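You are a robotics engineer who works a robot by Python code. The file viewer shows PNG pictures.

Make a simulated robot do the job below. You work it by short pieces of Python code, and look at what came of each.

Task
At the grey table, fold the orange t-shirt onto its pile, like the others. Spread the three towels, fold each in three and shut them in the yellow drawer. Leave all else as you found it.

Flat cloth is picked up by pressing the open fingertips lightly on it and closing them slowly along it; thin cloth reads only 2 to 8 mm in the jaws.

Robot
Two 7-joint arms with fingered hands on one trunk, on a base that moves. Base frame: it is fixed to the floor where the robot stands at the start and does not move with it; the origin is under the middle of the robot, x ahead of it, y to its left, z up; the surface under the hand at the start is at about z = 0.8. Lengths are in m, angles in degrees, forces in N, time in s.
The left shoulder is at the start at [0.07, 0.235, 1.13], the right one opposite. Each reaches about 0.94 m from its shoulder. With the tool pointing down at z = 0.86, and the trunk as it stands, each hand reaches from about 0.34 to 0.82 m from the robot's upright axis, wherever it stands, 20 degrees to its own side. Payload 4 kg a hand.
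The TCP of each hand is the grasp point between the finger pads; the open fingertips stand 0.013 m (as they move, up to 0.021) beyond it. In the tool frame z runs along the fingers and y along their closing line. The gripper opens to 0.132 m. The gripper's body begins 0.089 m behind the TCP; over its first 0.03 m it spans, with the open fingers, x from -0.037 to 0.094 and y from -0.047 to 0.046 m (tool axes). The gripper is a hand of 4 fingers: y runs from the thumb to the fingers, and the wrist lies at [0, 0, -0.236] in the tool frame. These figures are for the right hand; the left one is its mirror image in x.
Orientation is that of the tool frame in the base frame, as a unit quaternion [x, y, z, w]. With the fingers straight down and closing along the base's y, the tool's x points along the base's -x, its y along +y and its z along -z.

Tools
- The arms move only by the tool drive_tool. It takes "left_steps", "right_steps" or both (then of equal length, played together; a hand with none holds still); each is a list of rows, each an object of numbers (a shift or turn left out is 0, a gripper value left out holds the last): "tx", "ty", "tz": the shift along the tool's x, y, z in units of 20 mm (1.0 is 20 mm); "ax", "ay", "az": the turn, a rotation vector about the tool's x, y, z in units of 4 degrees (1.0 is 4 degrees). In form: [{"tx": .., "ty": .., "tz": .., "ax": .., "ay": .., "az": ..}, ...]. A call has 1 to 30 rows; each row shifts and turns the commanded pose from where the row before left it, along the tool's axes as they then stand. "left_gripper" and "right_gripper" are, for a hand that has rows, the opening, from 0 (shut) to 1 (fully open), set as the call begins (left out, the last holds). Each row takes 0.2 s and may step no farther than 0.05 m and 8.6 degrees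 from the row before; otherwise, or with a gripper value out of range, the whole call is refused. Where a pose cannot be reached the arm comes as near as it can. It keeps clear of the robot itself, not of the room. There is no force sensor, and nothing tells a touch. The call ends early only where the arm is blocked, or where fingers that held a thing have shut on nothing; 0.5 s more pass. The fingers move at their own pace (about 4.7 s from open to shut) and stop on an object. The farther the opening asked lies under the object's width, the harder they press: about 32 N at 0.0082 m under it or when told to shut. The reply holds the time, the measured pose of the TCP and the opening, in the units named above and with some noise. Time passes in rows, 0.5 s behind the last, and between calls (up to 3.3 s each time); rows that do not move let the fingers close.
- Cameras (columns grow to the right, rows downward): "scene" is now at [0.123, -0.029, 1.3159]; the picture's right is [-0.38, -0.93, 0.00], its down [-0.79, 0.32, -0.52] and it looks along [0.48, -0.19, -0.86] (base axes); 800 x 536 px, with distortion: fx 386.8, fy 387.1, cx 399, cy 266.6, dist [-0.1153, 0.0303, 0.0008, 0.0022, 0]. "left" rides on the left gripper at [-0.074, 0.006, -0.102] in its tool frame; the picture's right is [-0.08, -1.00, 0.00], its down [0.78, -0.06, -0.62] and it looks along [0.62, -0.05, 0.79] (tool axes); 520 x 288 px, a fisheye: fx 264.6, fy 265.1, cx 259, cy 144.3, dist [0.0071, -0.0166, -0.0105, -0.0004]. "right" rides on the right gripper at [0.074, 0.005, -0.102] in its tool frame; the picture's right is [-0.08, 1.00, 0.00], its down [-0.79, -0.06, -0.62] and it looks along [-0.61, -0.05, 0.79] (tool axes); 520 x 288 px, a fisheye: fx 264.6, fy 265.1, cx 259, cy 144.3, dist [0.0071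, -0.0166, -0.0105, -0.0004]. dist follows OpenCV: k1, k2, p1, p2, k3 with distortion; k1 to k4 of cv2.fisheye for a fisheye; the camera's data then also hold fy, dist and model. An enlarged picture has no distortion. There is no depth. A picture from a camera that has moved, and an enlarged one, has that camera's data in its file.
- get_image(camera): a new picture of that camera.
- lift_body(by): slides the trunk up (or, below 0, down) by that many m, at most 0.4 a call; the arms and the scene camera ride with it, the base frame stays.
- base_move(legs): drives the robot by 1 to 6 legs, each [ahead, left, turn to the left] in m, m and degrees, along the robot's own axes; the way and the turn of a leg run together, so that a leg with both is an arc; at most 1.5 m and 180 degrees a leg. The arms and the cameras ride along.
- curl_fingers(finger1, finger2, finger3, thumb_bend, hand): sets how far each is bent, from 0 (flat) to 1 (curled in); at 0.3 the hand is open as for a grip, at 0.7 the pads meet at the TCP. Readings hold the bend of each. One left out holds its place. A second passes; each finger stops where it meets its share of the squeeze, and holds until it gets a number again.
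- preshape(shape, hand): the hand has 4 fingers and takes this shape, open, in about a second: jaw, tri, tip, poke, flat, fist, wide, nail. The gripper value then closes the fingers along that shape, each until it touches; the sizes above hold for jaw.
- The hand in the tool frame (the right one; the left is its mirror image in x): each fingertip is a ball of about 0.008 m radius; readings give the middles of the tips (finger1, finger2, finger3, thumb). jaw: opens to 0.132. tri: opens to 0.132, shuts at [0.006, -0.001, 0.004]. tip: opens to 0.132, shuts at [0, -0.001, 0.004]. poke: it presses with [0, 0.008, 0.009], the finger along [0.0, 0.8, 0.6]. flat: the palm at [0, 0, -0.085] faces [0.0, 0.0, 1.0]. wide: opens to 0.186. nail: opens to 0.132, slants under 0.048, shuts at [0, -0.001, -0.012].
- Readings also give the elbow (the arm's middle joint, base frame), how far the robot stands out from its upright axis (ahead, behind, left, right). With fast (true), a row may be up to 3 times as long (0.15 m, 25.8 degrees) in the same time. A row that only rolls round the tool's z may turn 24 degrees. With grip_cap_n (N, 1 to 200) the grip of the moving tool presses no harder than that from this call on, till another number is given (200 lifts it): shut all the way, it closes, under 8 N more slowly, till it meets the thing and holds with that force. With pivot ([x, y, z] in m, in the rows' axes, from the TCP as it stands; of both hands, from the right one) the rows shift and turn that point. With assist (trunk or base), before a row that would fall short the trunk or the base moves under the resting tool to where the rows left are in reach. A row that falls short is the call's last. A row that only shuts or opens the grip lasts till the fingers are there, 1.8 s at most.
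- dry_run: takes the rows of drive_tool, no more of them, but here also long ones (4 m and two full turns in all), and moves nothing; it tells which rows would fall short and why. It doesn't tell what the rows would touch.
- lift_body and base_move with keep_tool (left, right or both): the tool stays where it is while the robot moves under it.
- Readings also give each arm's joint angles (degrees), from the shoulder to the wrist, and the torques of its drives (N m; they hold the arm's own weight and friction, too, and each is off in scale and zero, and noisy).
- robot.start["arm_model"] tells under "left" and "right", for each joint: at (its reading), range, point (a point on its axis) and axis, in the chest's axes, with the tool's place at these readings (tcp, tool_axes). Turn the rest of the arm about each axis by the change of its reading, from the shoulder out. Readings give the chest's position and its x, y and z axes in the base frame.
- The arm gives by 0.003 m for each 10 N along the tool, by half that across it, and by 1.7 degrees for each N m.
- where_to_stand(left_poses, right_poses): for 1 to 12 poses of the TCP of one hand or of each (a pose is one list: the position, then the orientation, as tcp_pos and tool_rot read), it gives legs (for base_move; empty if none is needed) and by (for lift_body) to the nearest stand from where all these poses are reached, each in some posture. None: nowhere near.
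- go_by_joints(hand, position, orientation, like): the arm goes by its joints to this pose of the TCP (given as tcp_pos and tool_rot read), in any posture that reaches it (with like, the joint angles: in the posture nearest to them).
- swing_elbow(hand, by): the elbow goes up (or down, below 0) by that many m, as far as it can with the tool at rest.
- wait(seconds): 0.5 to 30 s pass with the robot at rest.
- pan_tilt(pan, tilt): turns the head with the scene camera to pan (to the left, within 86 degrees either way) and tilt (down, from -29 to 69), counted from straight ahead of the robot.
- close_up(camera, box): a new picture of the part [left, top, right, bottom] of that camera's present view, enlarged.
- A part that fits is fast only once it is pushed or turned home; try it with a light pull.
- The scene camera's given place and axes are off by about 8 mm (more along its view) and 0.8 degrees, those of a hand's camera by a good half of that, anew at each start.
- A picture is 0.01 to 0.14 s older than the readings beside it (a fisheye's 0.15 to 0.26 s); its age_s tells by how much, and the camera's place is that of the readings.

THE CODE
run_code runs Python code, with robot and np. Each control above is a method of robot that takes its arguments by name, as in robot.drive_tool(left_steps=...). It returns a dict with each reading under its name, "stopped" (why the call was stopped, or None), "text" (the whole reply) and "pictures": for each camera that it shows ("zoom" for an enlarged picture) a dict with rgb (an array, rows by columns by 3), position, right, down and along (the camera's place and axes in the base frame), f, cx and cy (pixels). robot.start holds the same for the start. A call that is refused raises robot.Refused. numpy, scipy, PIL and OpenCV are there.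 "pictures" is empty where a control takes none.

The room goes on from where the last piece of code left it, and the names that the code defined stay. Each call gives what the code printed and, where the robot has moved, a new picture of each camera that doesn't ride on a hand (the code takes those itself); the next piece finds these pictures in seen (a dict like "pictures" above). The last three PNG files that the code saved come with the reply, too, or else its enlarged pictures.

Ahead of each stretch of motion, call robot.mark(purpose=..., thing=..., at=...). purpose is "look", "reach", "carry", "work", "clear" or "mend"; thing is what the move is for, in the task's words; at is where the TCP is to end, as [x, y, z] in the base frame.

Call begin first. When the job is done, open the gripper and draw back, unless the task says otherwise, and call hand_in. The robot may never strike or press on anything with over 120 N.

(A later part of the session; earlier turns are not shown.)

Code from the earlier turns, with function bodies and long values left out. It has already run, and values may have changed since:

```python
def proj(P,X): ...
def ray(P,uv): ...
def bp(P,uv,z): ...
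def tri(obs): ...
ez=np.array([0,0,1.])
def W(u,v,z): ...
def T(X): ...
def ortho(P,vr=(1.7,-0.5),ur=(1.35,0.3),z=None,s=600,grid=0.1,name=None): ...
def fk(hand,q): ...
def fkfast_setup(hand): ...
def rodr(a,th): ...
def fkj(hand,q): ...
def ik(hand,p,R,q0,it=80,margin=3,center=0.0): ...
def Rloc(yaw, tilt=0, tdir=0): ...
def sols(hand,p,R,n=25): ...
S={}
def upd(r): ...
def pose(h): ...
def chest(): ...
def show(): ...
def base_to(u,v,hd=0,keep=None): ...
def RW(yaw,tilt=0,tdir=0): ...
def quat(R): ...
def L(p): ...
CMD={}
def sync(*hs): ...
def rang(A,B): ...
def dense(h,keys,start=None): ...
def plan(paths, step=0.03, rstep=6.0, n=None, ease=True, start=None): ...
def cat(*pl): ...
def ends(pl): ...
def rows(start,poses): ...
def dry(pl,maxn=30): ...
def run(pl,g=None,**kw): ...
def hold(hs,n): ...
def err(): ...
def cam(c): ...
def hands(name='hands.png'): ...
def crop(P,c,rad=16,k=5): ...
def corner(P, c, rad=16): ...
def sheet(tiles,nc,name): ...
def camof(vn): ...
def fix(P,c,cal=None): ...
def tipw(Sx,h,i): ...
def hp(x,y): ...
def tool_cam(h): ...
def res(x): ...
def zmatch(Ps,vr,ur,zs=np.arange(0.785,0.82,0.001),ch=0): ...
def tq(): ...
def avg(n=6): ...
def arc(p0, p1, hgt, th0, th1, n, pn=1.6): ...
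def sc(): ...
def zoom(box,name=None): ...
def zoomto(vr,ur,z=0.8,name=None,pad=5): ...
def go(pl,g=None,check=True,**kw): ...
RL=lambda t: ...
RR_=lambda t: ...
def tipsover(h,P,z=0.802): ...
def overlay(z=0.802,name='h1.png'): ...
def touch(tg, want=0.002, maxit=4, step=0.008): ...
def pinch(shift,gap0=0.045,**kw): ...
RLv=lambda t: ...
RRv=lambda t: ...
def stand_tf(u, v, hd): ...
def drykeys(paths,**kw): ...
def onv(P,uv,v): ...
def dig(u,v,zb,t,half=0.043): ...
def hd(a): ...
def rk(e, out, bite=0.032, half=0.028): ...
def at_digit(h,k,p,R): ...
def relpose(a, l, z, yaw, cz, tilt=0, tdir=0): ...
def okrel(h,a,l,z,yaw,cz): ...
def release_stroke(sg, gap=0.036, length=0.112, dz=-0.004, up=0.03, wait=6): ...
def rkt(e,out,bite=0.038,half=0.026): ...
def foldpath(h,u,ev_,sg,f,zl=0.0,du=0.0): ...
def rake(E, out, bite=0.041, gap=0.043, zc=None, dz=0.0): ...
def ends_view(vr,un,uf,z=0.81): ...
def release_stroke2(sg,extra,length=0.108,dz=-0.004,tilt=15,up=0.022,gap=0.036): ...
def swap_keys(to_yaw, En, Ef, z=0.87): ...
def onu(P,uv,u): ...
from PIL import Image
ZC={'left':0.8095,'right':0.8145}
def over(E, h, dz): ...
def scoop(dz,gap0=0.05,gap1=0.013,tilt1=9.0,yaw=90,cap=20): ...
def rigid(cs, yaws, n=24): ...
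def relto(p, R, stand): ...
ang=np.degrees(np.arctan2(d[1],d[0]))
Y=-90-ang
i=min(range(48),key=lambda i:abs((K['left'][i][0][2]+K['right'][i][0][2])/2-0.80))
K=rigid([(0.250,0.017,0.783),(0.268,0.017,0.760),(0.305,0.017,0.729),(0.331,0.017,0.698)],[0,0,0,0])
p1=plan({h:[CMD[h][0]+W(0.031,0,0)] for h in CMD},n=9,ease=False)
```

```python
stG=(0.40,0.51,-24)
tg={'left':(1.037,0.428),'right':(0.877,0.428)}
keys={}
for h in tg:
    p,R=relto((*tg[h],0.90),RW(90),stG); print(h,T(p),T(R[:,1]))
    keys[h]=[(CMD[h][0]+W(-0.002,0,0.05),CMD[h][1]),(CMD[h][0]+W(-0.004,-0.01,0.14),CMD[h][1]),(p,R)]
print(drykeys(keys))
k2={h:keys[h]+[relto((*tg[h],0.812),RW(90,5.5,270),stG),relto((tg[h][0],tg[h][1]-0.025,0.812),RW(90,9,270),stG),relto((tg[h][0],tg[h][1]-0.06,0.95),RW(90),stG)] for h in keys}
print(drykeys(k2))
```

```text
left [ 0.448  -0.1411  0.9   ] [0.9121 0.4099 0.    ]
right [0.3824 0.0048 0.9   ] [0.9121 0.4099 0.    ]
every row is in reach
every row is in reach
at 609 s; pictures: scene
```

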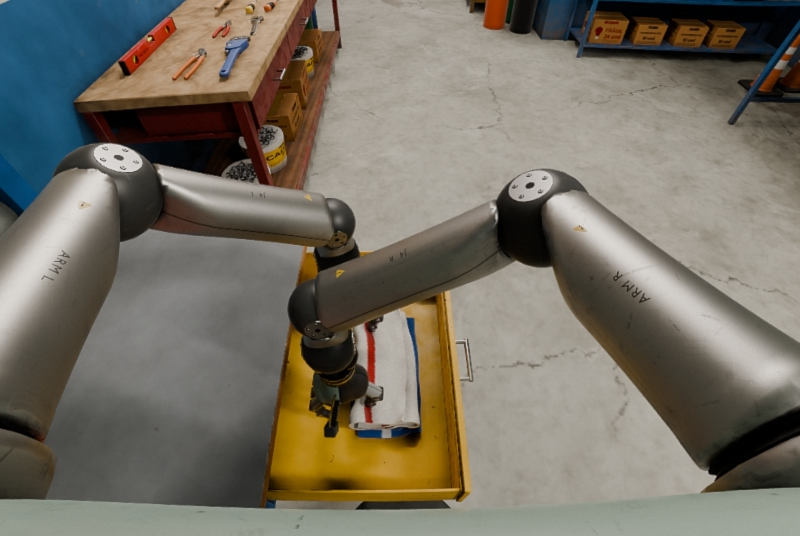

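```python
robot.mark(purpose='clear',thing='white towel',at=list(map(float,keys['right'][-1][0])))
go(plan(keys,step=0.03))
err()
a,b=hands('h1.png')
P=sc()
Image.fromarray(ortho(P,(0.30,-0.26),(0.50,0.10),0.68,s=2000,grid=0.05)).save('o1.png')
```

```text
err left [-0.1  0.3  0.6] 0.3 gap 0.0561 tips [[-0.0229, 0.0357, 0.006], [0.0, 0.0351, 0.0057], [0.0231, 0.0366, 0.0051], [-0.0001, -0.038, 0.0039]]
  err right [-0.3  0.3 -0.1] 0.3 gap 0.0561 tips [[0.0235, 0.0362, 0.0049], [0.0003, 0.0363, 0.0048], [-0.0219, 0.0358, 0.0052], [-0.0001, -0.0387, 0.0047]]
at 612 s; pictures: scene, h1.png, o1.png
```

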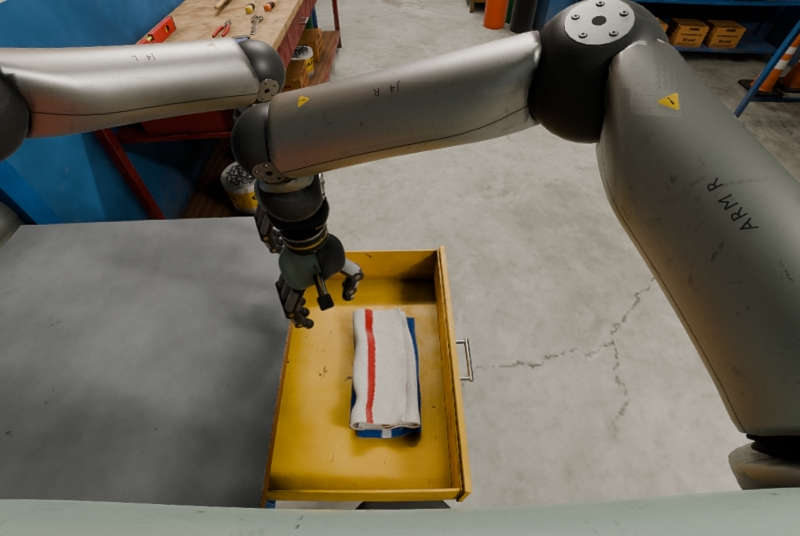

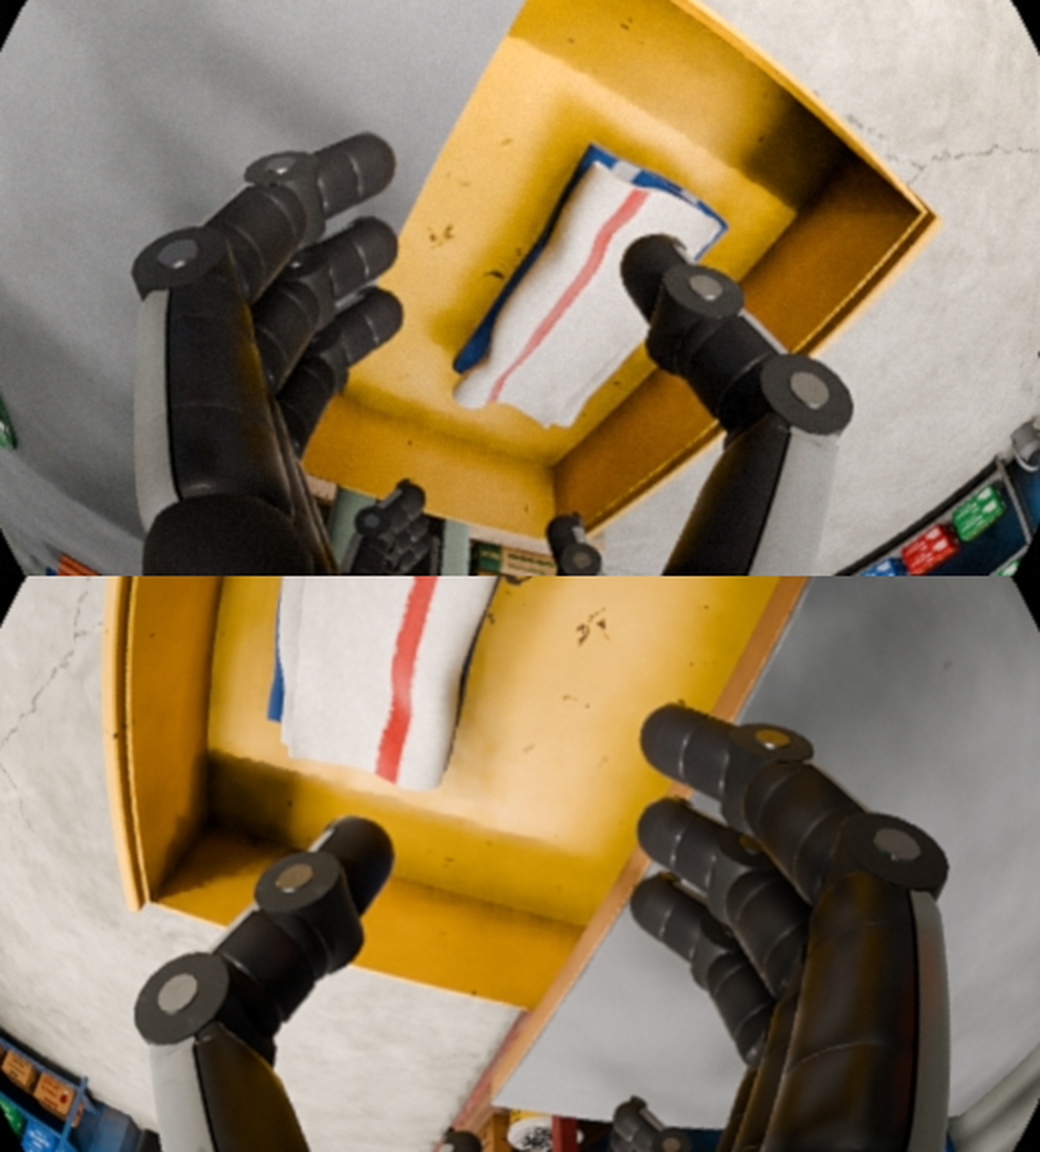

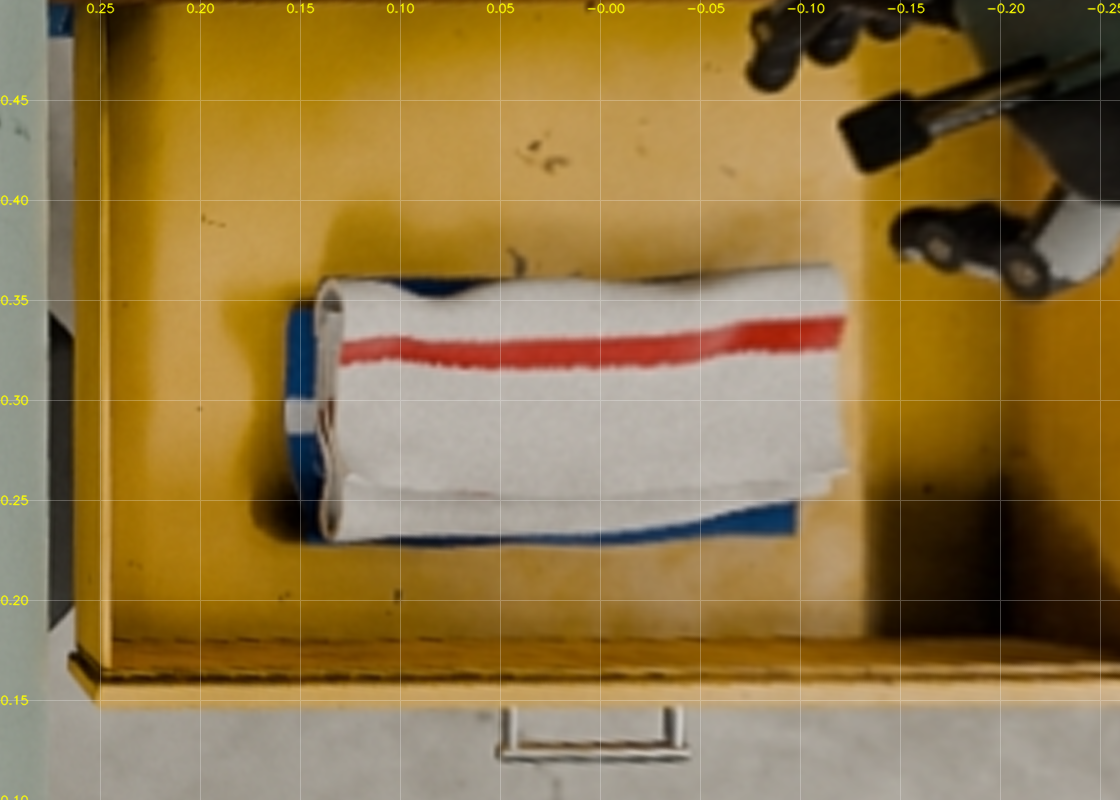

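```python
A,B=fix(a,'left'),fix(b,'right')
try:
    print('stripe far end',T(tri([(A,hp(643,191)),(B,hp(386,781))])[0] if isinstance(tri([(A,hp(643,191)),(B,hp(386,781))]),tuple) else tri([(A,hp(643,191)),(B,hp(386,781))])))
    print('stripe near end',tri([(A,hp(494,401)),(P,(369,422))]))
except Exception as e: print(e)
```

```text
stripe far end [ 0.3314 -0.109   0.6974]
stripe near end (array([0.3466, 0.0217, 0.6941]), [0.002312290183997662, 0.0023122901839975995])
at 612 s; pictures: none, as the robot has not moved
```

```python
robot.mark(purpose='reach',thing='green towel',at=list(map(float,W(0.877,0.428,0.90))))
r=base_to(*stG); sync(); show()
Ps=ends_view((0.50,0.26),0.828,1.087,z=0.81)
a,b=overlay(0.802,'h1.png')
```

```text
t 615.7 base uv [0.4021 0.5102] hd -24.7 chest z 1.2172 out [0.71, 0.29, 0.44, 0.3]
  left [1.0383 0.4213 0.9   ] y [0.01 1.   0.  ] z [-0.  0. -1.] gap 0.0561 q [106.4, 23.7, -119.9, 79.5, -69.9, 18.7, -100.7] elb [0.9  0.67 1.29]
  right [0.8785 0.4226 0.9   ] y [ 0.01  1.   -0.  ] z [-0.01 -0.   -1.  ] gap 0.0561 q [105.3, -9.6, -109.3, 83.3, -69.9, 17.4, 69.2] elb [0.7  0.21 1.3 ]
at 616 s; pictures: scene, h.png, o1.png, h1.png
```

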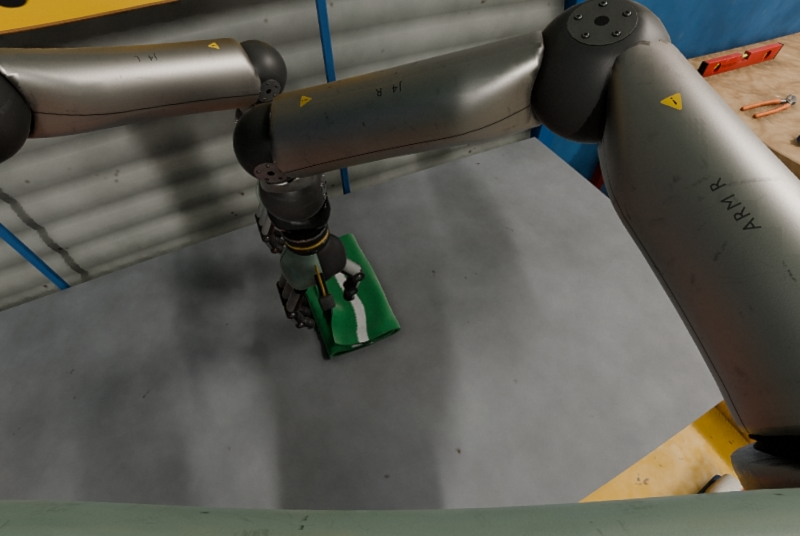

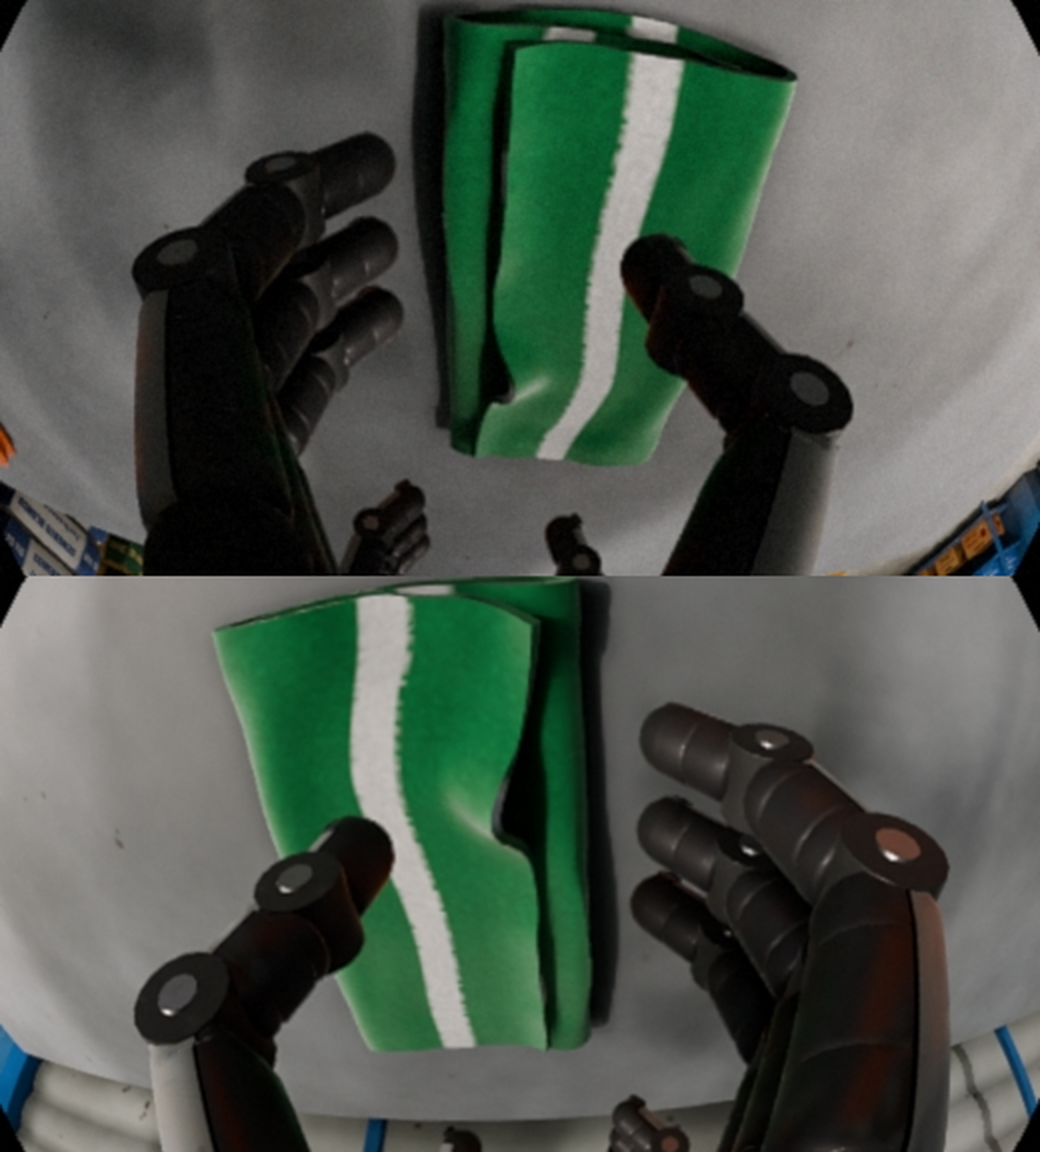

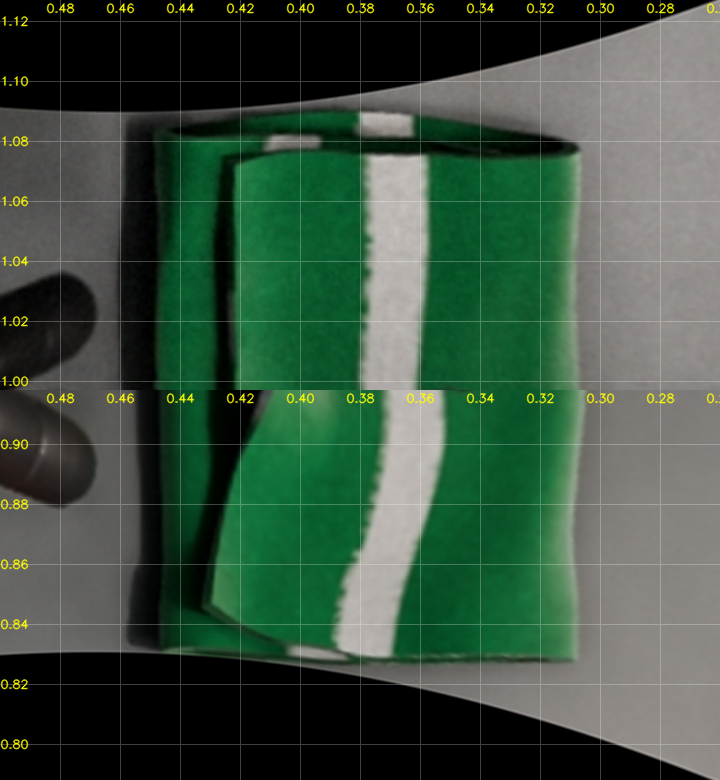

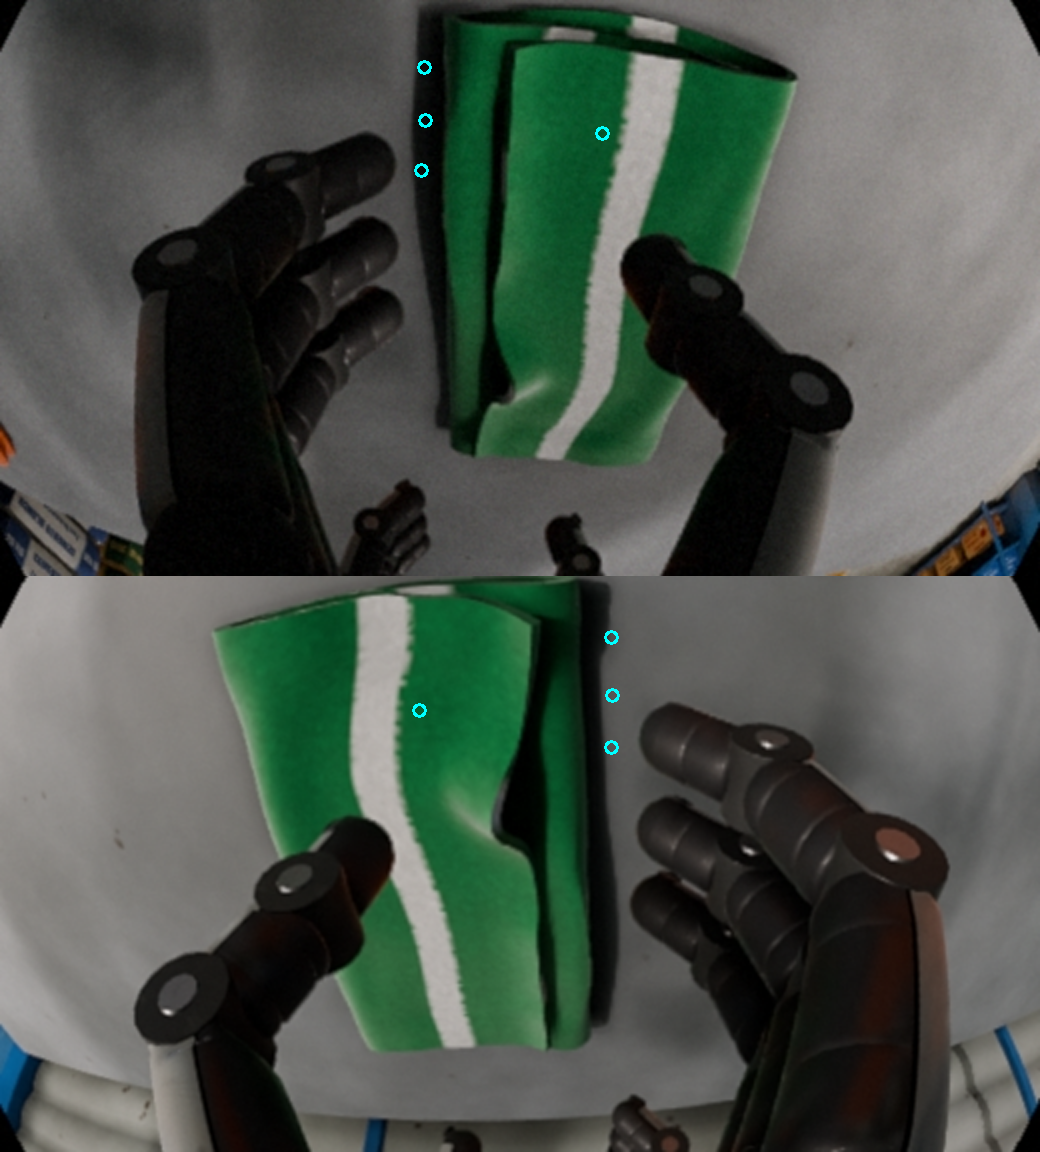

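```python
EG={'left':(1.036,0.447),'right':(0.876,0.447)}
R0=RW(90,4.0,270); G=0.062
def overG(h,dz):
    f=np.array(S[h+'_fingertips'][1]); f[1]=G/2+0.008
    return W(EG[h][0],EG[h][1]+0.0165,ZC[h]-0.005+dz)-R0@f
for h in EG: print(h,T(overG(h,0)))
robot.mark(purpose='reach',thing='green towel',at=list(map(float,overG('right',0))))
go(plan({h:[(overG(h,0.013),R0)] for h in EG},step=0.02,ease=False),g={h:G for h in EG})
touch({h:tuple(T(overG(h,0))) for h in EG},want=0.0022)
err()
a,b=overlay(0.802,'h1.png')
```

```text
left [1.036  0.425  0.8129]
right [0.8763 0.4249 0.817 ]
  give {'left': (np.float64(2.0), np.float64(0.8144)), 'right': (np.float64(1.9), np.float64(0.8194))}
  err left [0.6 0.5 2. ] 0.3 gap 0.0611 tips [[-0.0235, 0.0386, 0.0069], [-0.0013, 0.0394, 0.0052], [0.0229, 0.0391, 0.0055], [0.0002, -0.0402, 0.0038]]
  err right [0.5 0.8 1.9] 0.4 gap 0.0614 tips [[0.0228, 0.0388, 0.0047], [-0.0001, 0.0388, 0.0053], [-0.0233, 0.038, 0.0048], [-0.0004, -0.04, 0.0027]]
at 618 s; pictures: scene, h1.png
```

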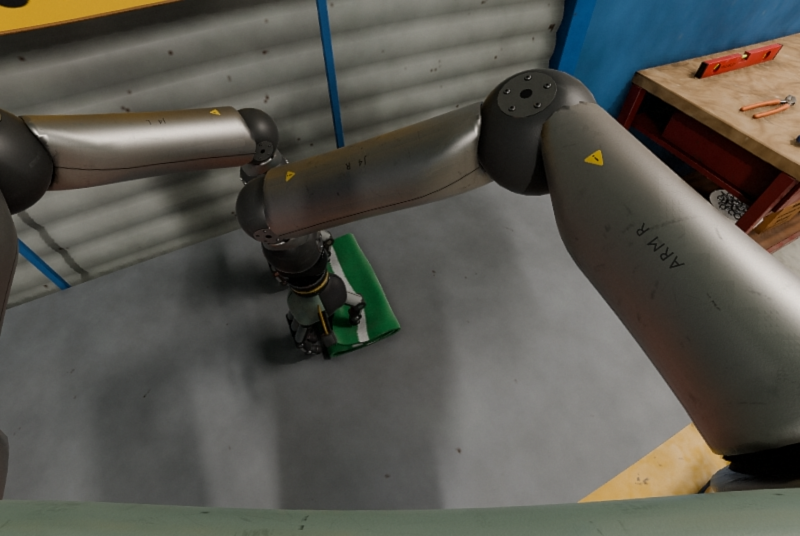

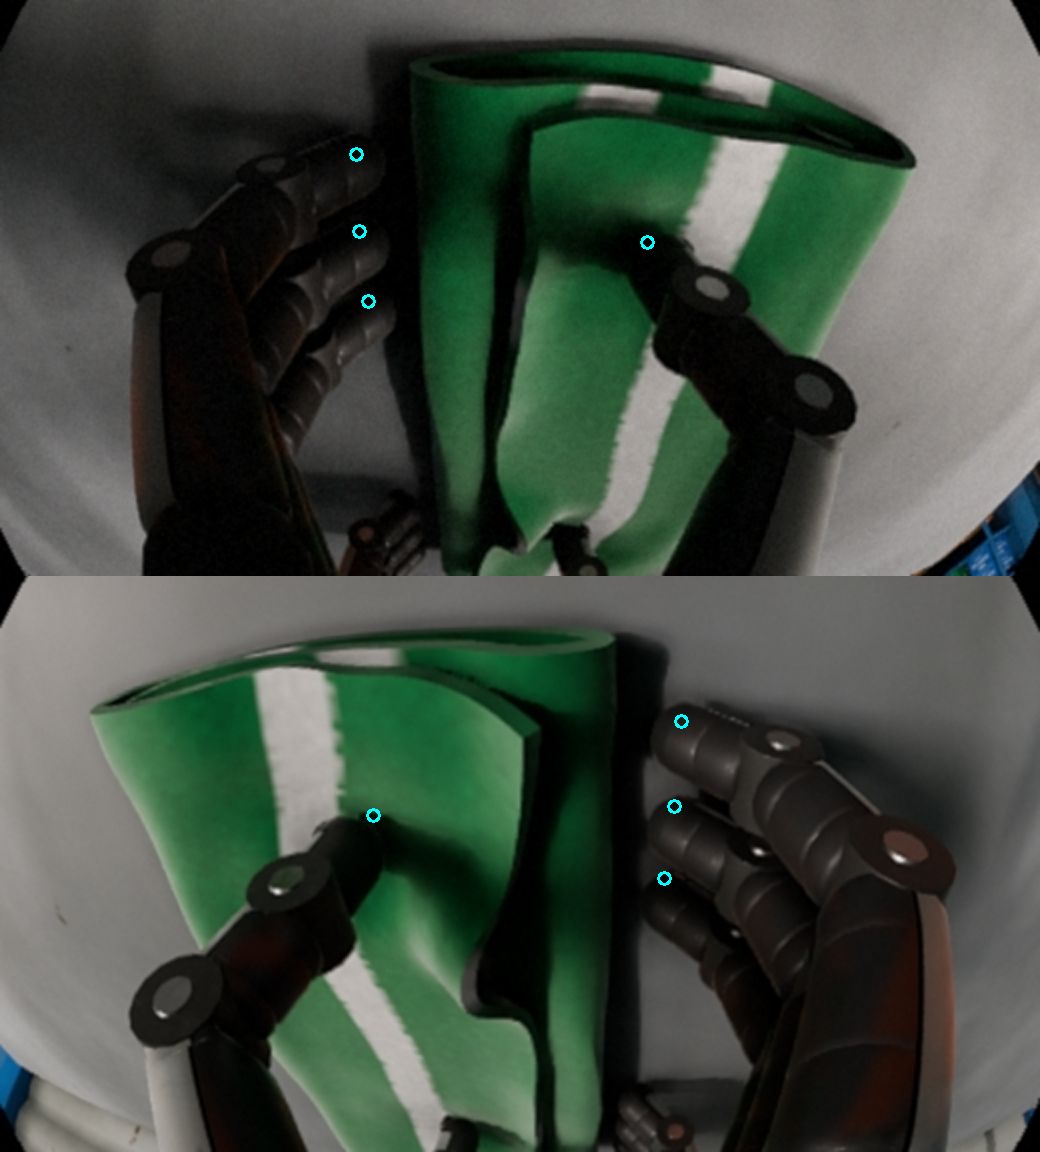

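```python
robot.mark(purpose='reach',thing='green towel',at=list(map(float,CMD['right'][0]+W(0,-0.024,0))))
scoop({'left':-0.0005,'right':-0.0008},gap0=0.0613)
err()
a,b=hands('h1.png')
```

```text
err left [0.  0.8 2.5] 0.2 gap 0.0081 tips [[-0.0229, 0.0035, 0.006], [0.0004, 0.0056, 0.0056], [0.0231, 0.0042, 0.0062], [0.0001, -0.0247, 0.0044]]
  err right [0.6 2.  2.3] 0.3 gap 0.0077 tips [[0.0228, 0.0089, 0.0064], [0.0003, 0.0076, 0.0065], [-0.0231, 0.0061, 0.0061], [0.0006, -0.0212, 0.0035]]
at 621 s; pictures: scene, h1.png
```

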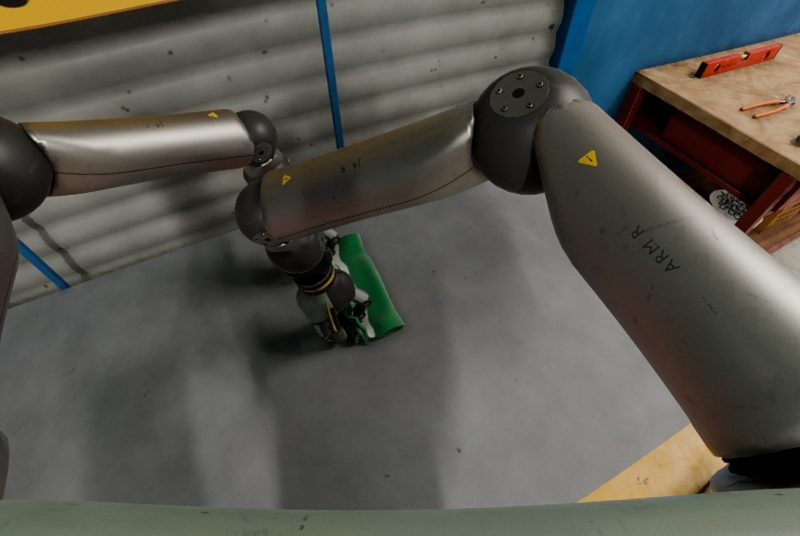

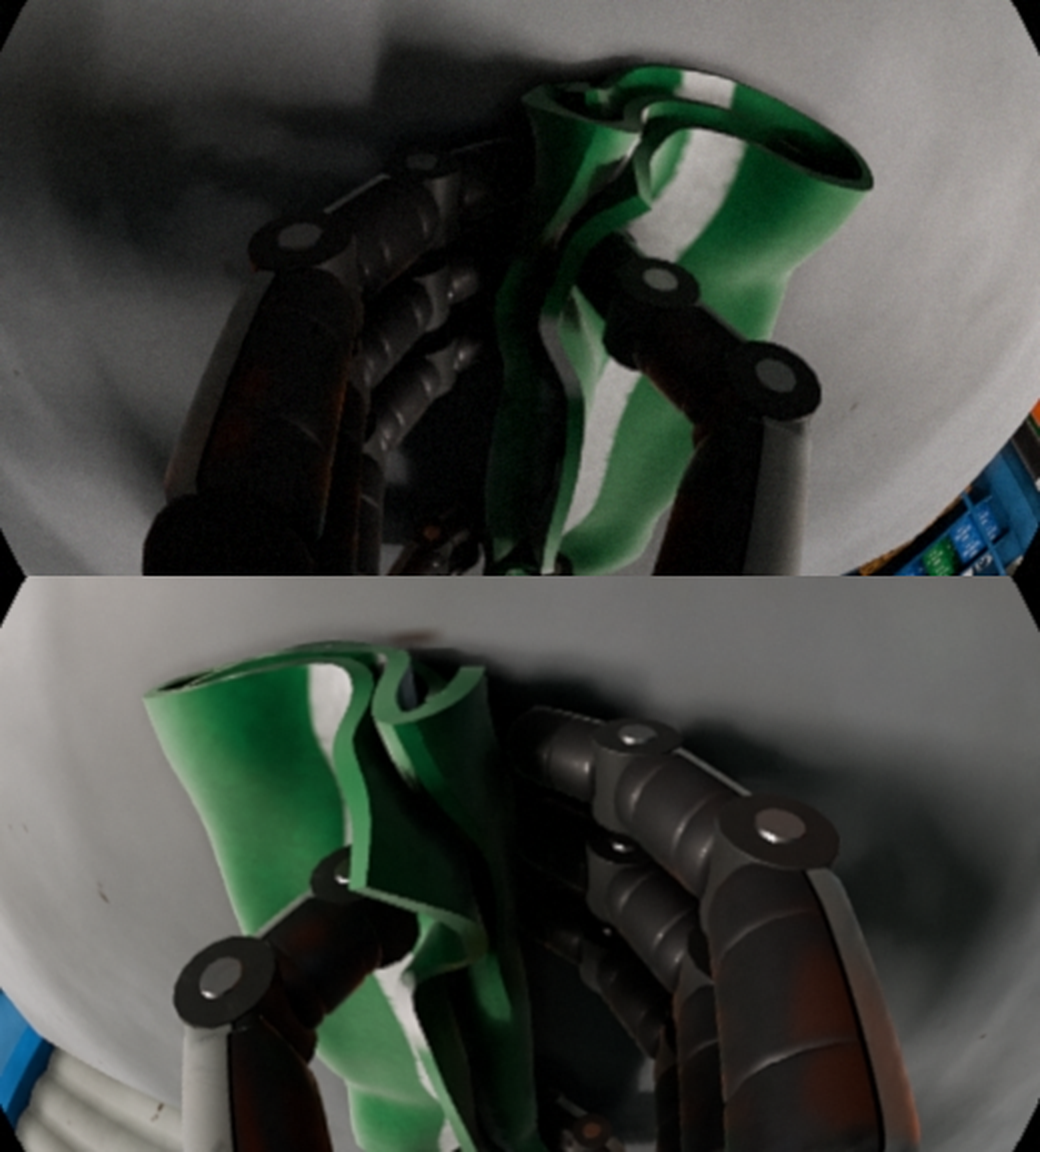

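```python
robot.mark(purpose='carry',thing='green towel',at=list(map(float,W(0.876,0.36,0.945))))
p1=plan({h:[CMD[h][0]+ez*0.006] for h in EG},n=2,ease=False); p1=cat(p1,{h:[v[-1]] for h,v in p1.items()})
p2=plan({h:[(CMD[h][0]+W(0,-0.008,0.045),RW(90,5,270)),(W(EG[h][0],0.36,0.94+(0.005 if h=='right' else 0)),RW(90))] for h in EG},step=0.018,start=ends(p1))
go(cat(p1,p2))
err()
a,b=hands('h1.png')
zoomto((0.48,0.26),(0.80,1.11),0.88,'z.png')
```

```text
err left [-0.8  0.2  0.8] 0.2 gap 0.0071 tips [[-0.0228, -0.0006, 0.0039], [0.0001, 0.0067, 0.0057], [0.0223, -0.0005, 0.0035], [0.0001, -0.021, 0.0028]]
  err right [-0.4  0.2 -0.2] 0.2 gap 0.0053 tips [[0.0234, 0.0024, 0.0046], [-0.0002, 0.0061, 0.0069], [-0.0227, 0.0014, 0.0063], [-0.0003, -0.0199, 0.0028]]
at 625 s; pictures: scene, h1.png, z.png
```

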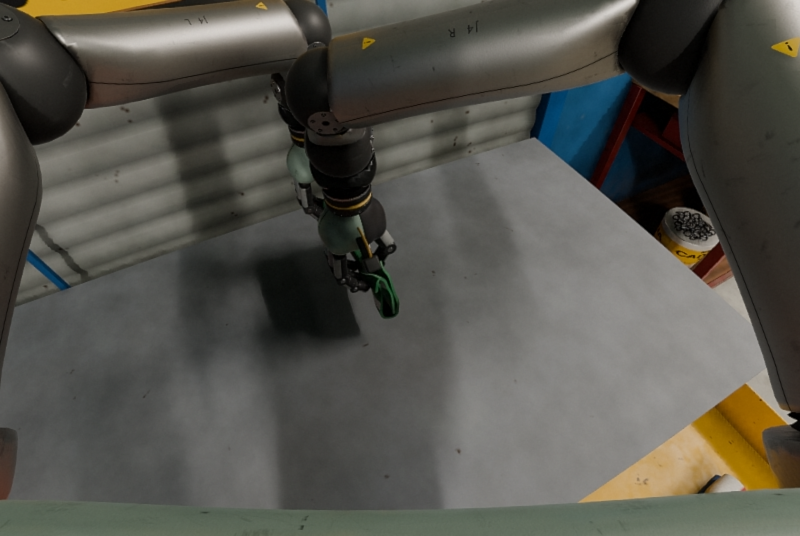

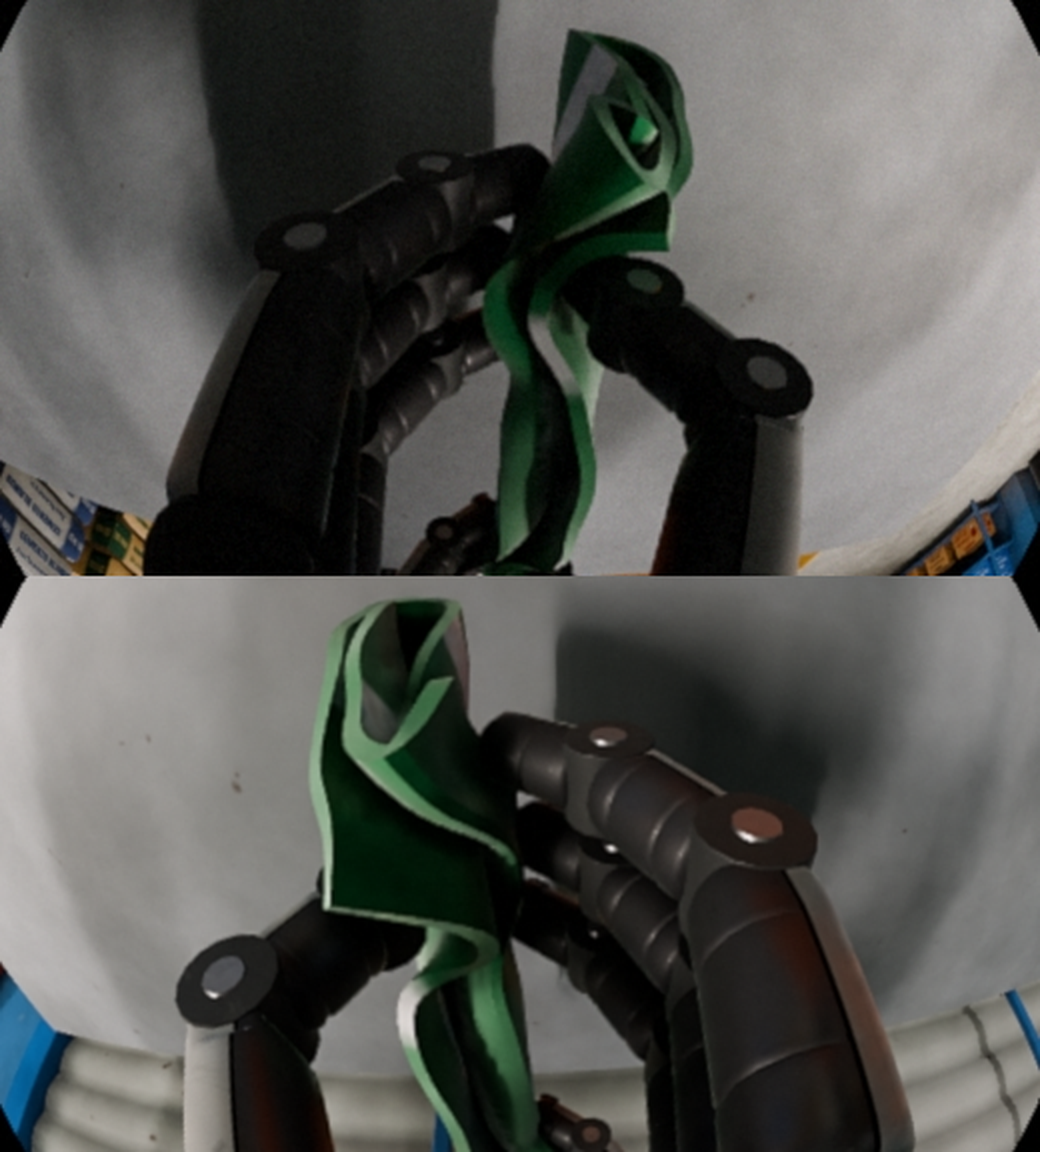

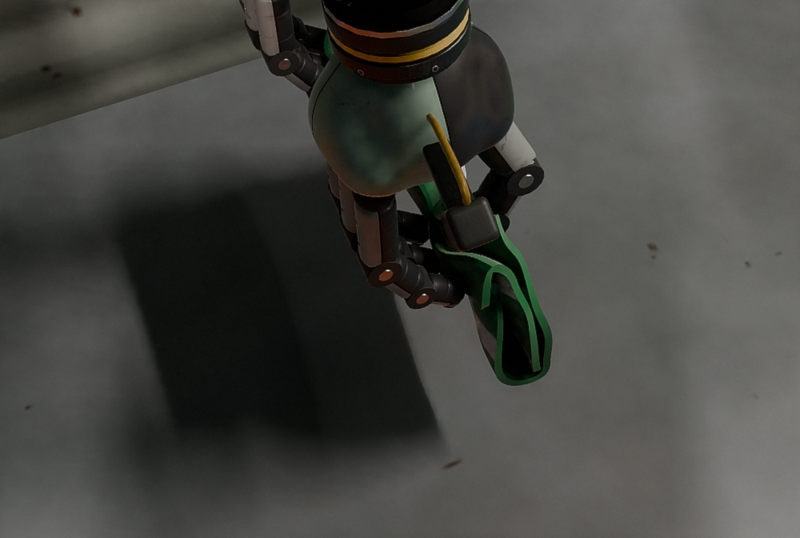

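```python
robot.mark(purpose='carry',thing='green towel',at=list(map(float,W(0.245,0.092,0.82))))
r=base_to(0.262,0.470,-90); sync(); show()
d=T(CMD['left'][0]-CMD['right'][0]); ang=np.degrees(np.arctan2(d[1],d[0])); print(ang,np.linalg.norm(d))
a,b=hands('h1.png')
```

```text
t 628.2 base uv [0.2618 0.4675] hd -89.2 chest z 1.2178 out [0.73, 0.29, 0.38, 0.3]
  left [ 0.4004 -0.1667  0.9399] y [ 0.9   0.43 -0.  ] z [-0. -0. -1.] gap 0.0059 q [107.6, 14.4, -117.4, 69.7, -74.1, 23.5, -100.7] elb [0.56 0.07 1.31]
  right [ 0.3315 -0.023   0.9452] y [ 0.9   0.43 -0.01] z [-0.01 -0.   -1.  ] gap 0.0047 q [112.5, -1.0, -111.3, 90.3, -68.4, 22.1, 66.3] elb [0.07 0.07 1.34]
-64.38721914064757 0.15941311112954293
at 628 s; pictures: scene, h1.png
```

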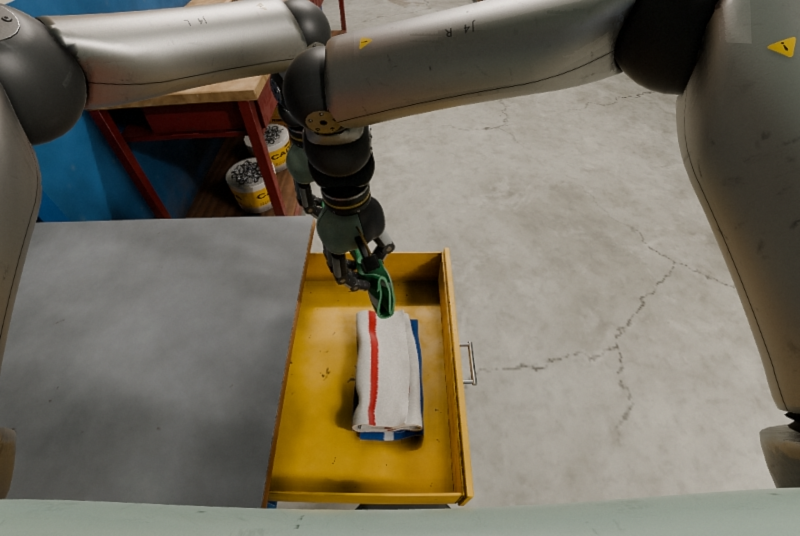

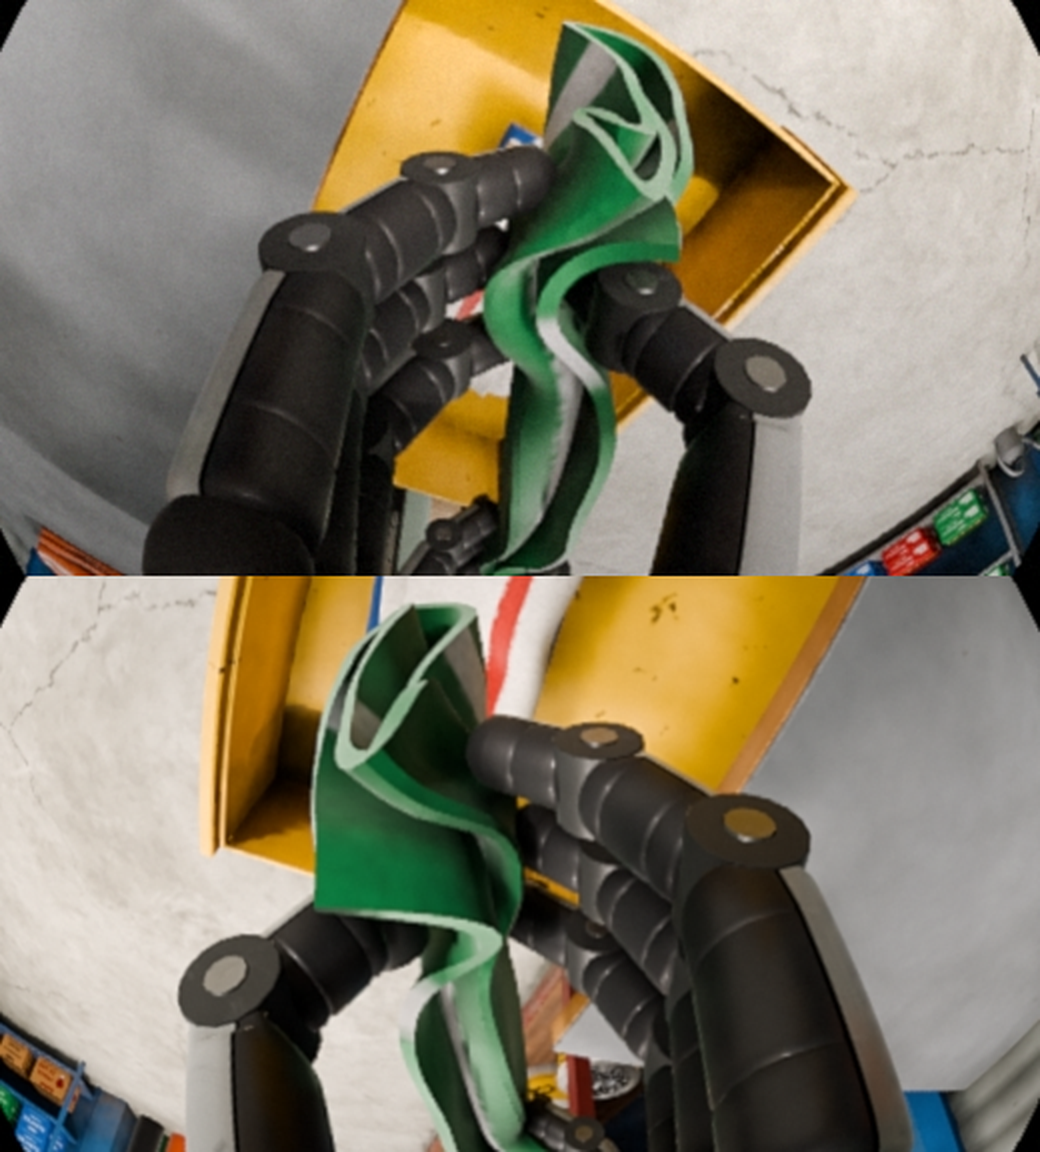

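```python
Y=-90-ang
K=rigid([(0.295,-0.015,0.915),(0.250,0.016,0.865),(0.244,0.016,0.812)],[Y*0.75,Y,Y],n=24)
go(plan(K,step=0.025)); err()
a,b=hands('h1.png')
zoomto((0.27,-0.23),(0.15,0.47),0.70,'z.png')
```

```text
err left [-0.6  0.6 -0.8] 0.4 gap 0.0056 tips [[-0.0226, -0.0025, 0.0035], [0.0001, 0.0067, 0.0057], [0.0235, -0.002, 0.003], [-0.0004, -0.0189, 0.003]]
  err right [-2.  -0.3 -0.9] 0.3 gap 0.0043 tips [[0.023, -0.0006, 0.0047], [-0.0002, 0.0061, 0.0069], [-0.0228, 0.0006, 0.0052], [-0.0001, -0.0191, 0.0033]]
at 632 s; pictures: scene, h1.png, z.png
```

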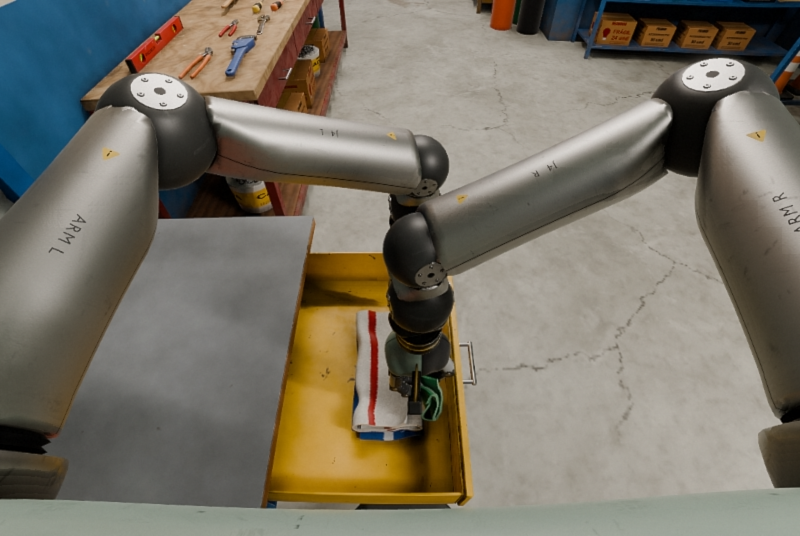

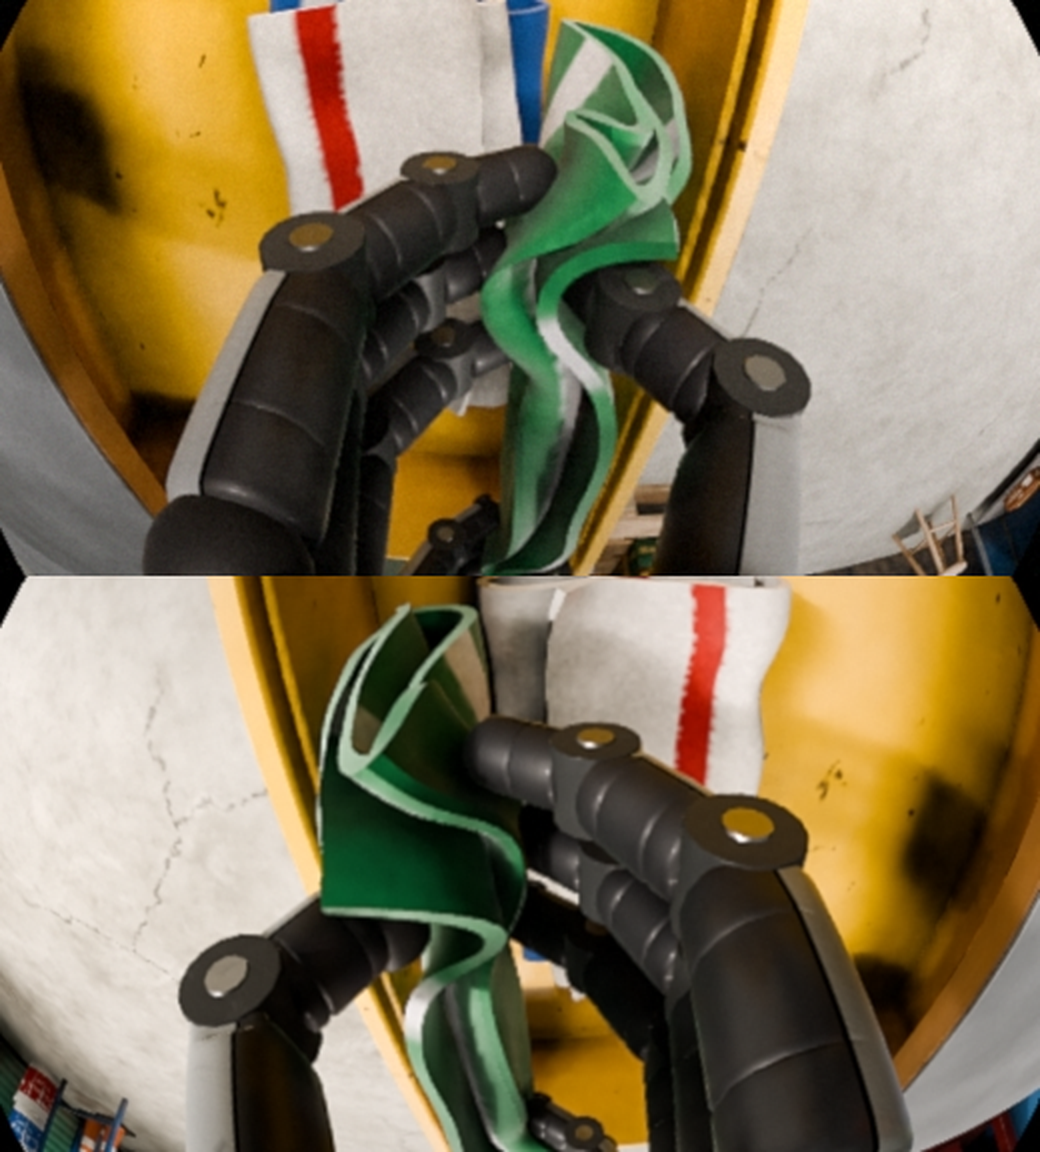

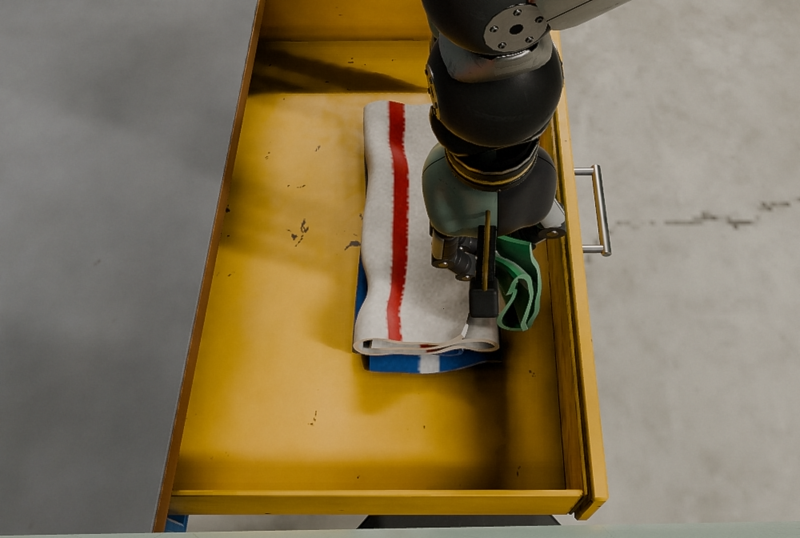

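```python
P=sc(); A,B=fix(a,'left'),fix(b,'right')
z=zoom([400,370,460,430],'z.png')
for zz in (0.70,0.71,0.72,0.73,0.74):
    X=bp(B,hp(445,605),zz); X=np.asarray(X).reshape(-1); print(zz,T(X),proj(P,X[None]), T(np.asarray(bp(A,hp(575,22),zz)).reshape(-1)))
```

```text
0.7 [0.2175 0.1326 0.7   ] [[428.8946 423.0186]] [ 0.2211 -0.1064  0.7   ]
0.71 [0.219  0.1341 0.71  ] [[428.3876 422.2495]] [ 0.2224 -0.108   0.71  ]
0.72 [0.2205 0.1356 0.72  ] [[427.8671 421.4599]] [ 0.2236 -0.1095  0.72  ]
0.73 [0.2219 0.1371 0.73  ] [[427.3327 420.649 ]] [ 0.2248 -0.1111  0.73  ]
0.74 [0.2234 0.1386 0.74  ] [[426.7837 419.8158]] [ 0.2261 -0.1126  0.74  ]
at 632 s; pictures: z.png
```

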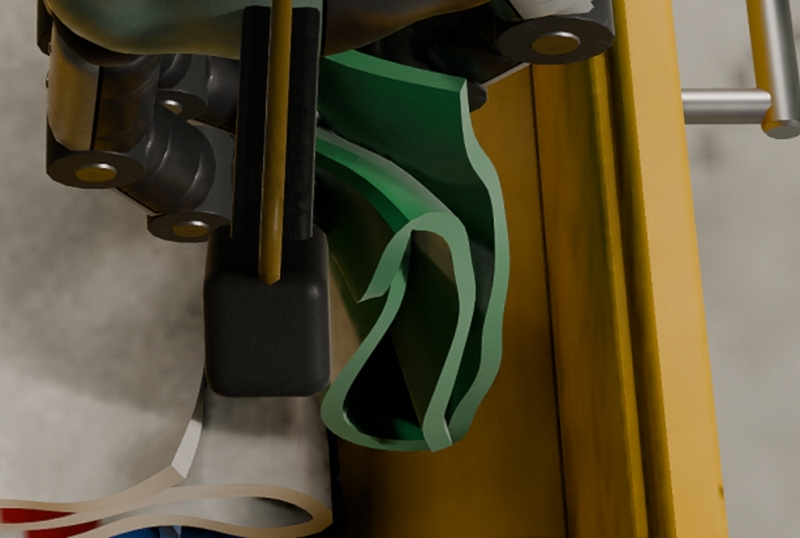

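```python
robot.mark(purpose='carry',thing='green towel',at=list(map(float,W(0.328,0.096,0.719))))
K=rigid([(0.258,0.016,0.794),(0.268,0.016,0.774),(0.292,0.016,0.753),(0.315,0.016,0.734),(0.328,0.016,0.717)],[0]*5)
go(plan(K,step=0.014))
err()
a,b=hands('h1.png')
zoomto((0.27,-0.23),(0.15,0.47),0.70,'z.png')
```

```text
err left [-0.5  0.5  0.1] 0.3 gap 0.0056 tips [[-0.0226, -0.0025, 0.0035], [0.0001, 0.0067, 0.0057], [0.0235, -0.002, 0.003], [-0.0004, -0.0189, 0.003]]
  err right [-0.3 -0.4 -0.3] 0.3 gap 0.0043 tips [[0.023, -0.0006, 0.0047], [-0.0002, 0.0061, 0.0069], [-0.0228, 0.0006, 0.0052], [-0.0001, -0.0191, 0.0033]]
at 635 s; pictures: scene, h1.png, z.png
```

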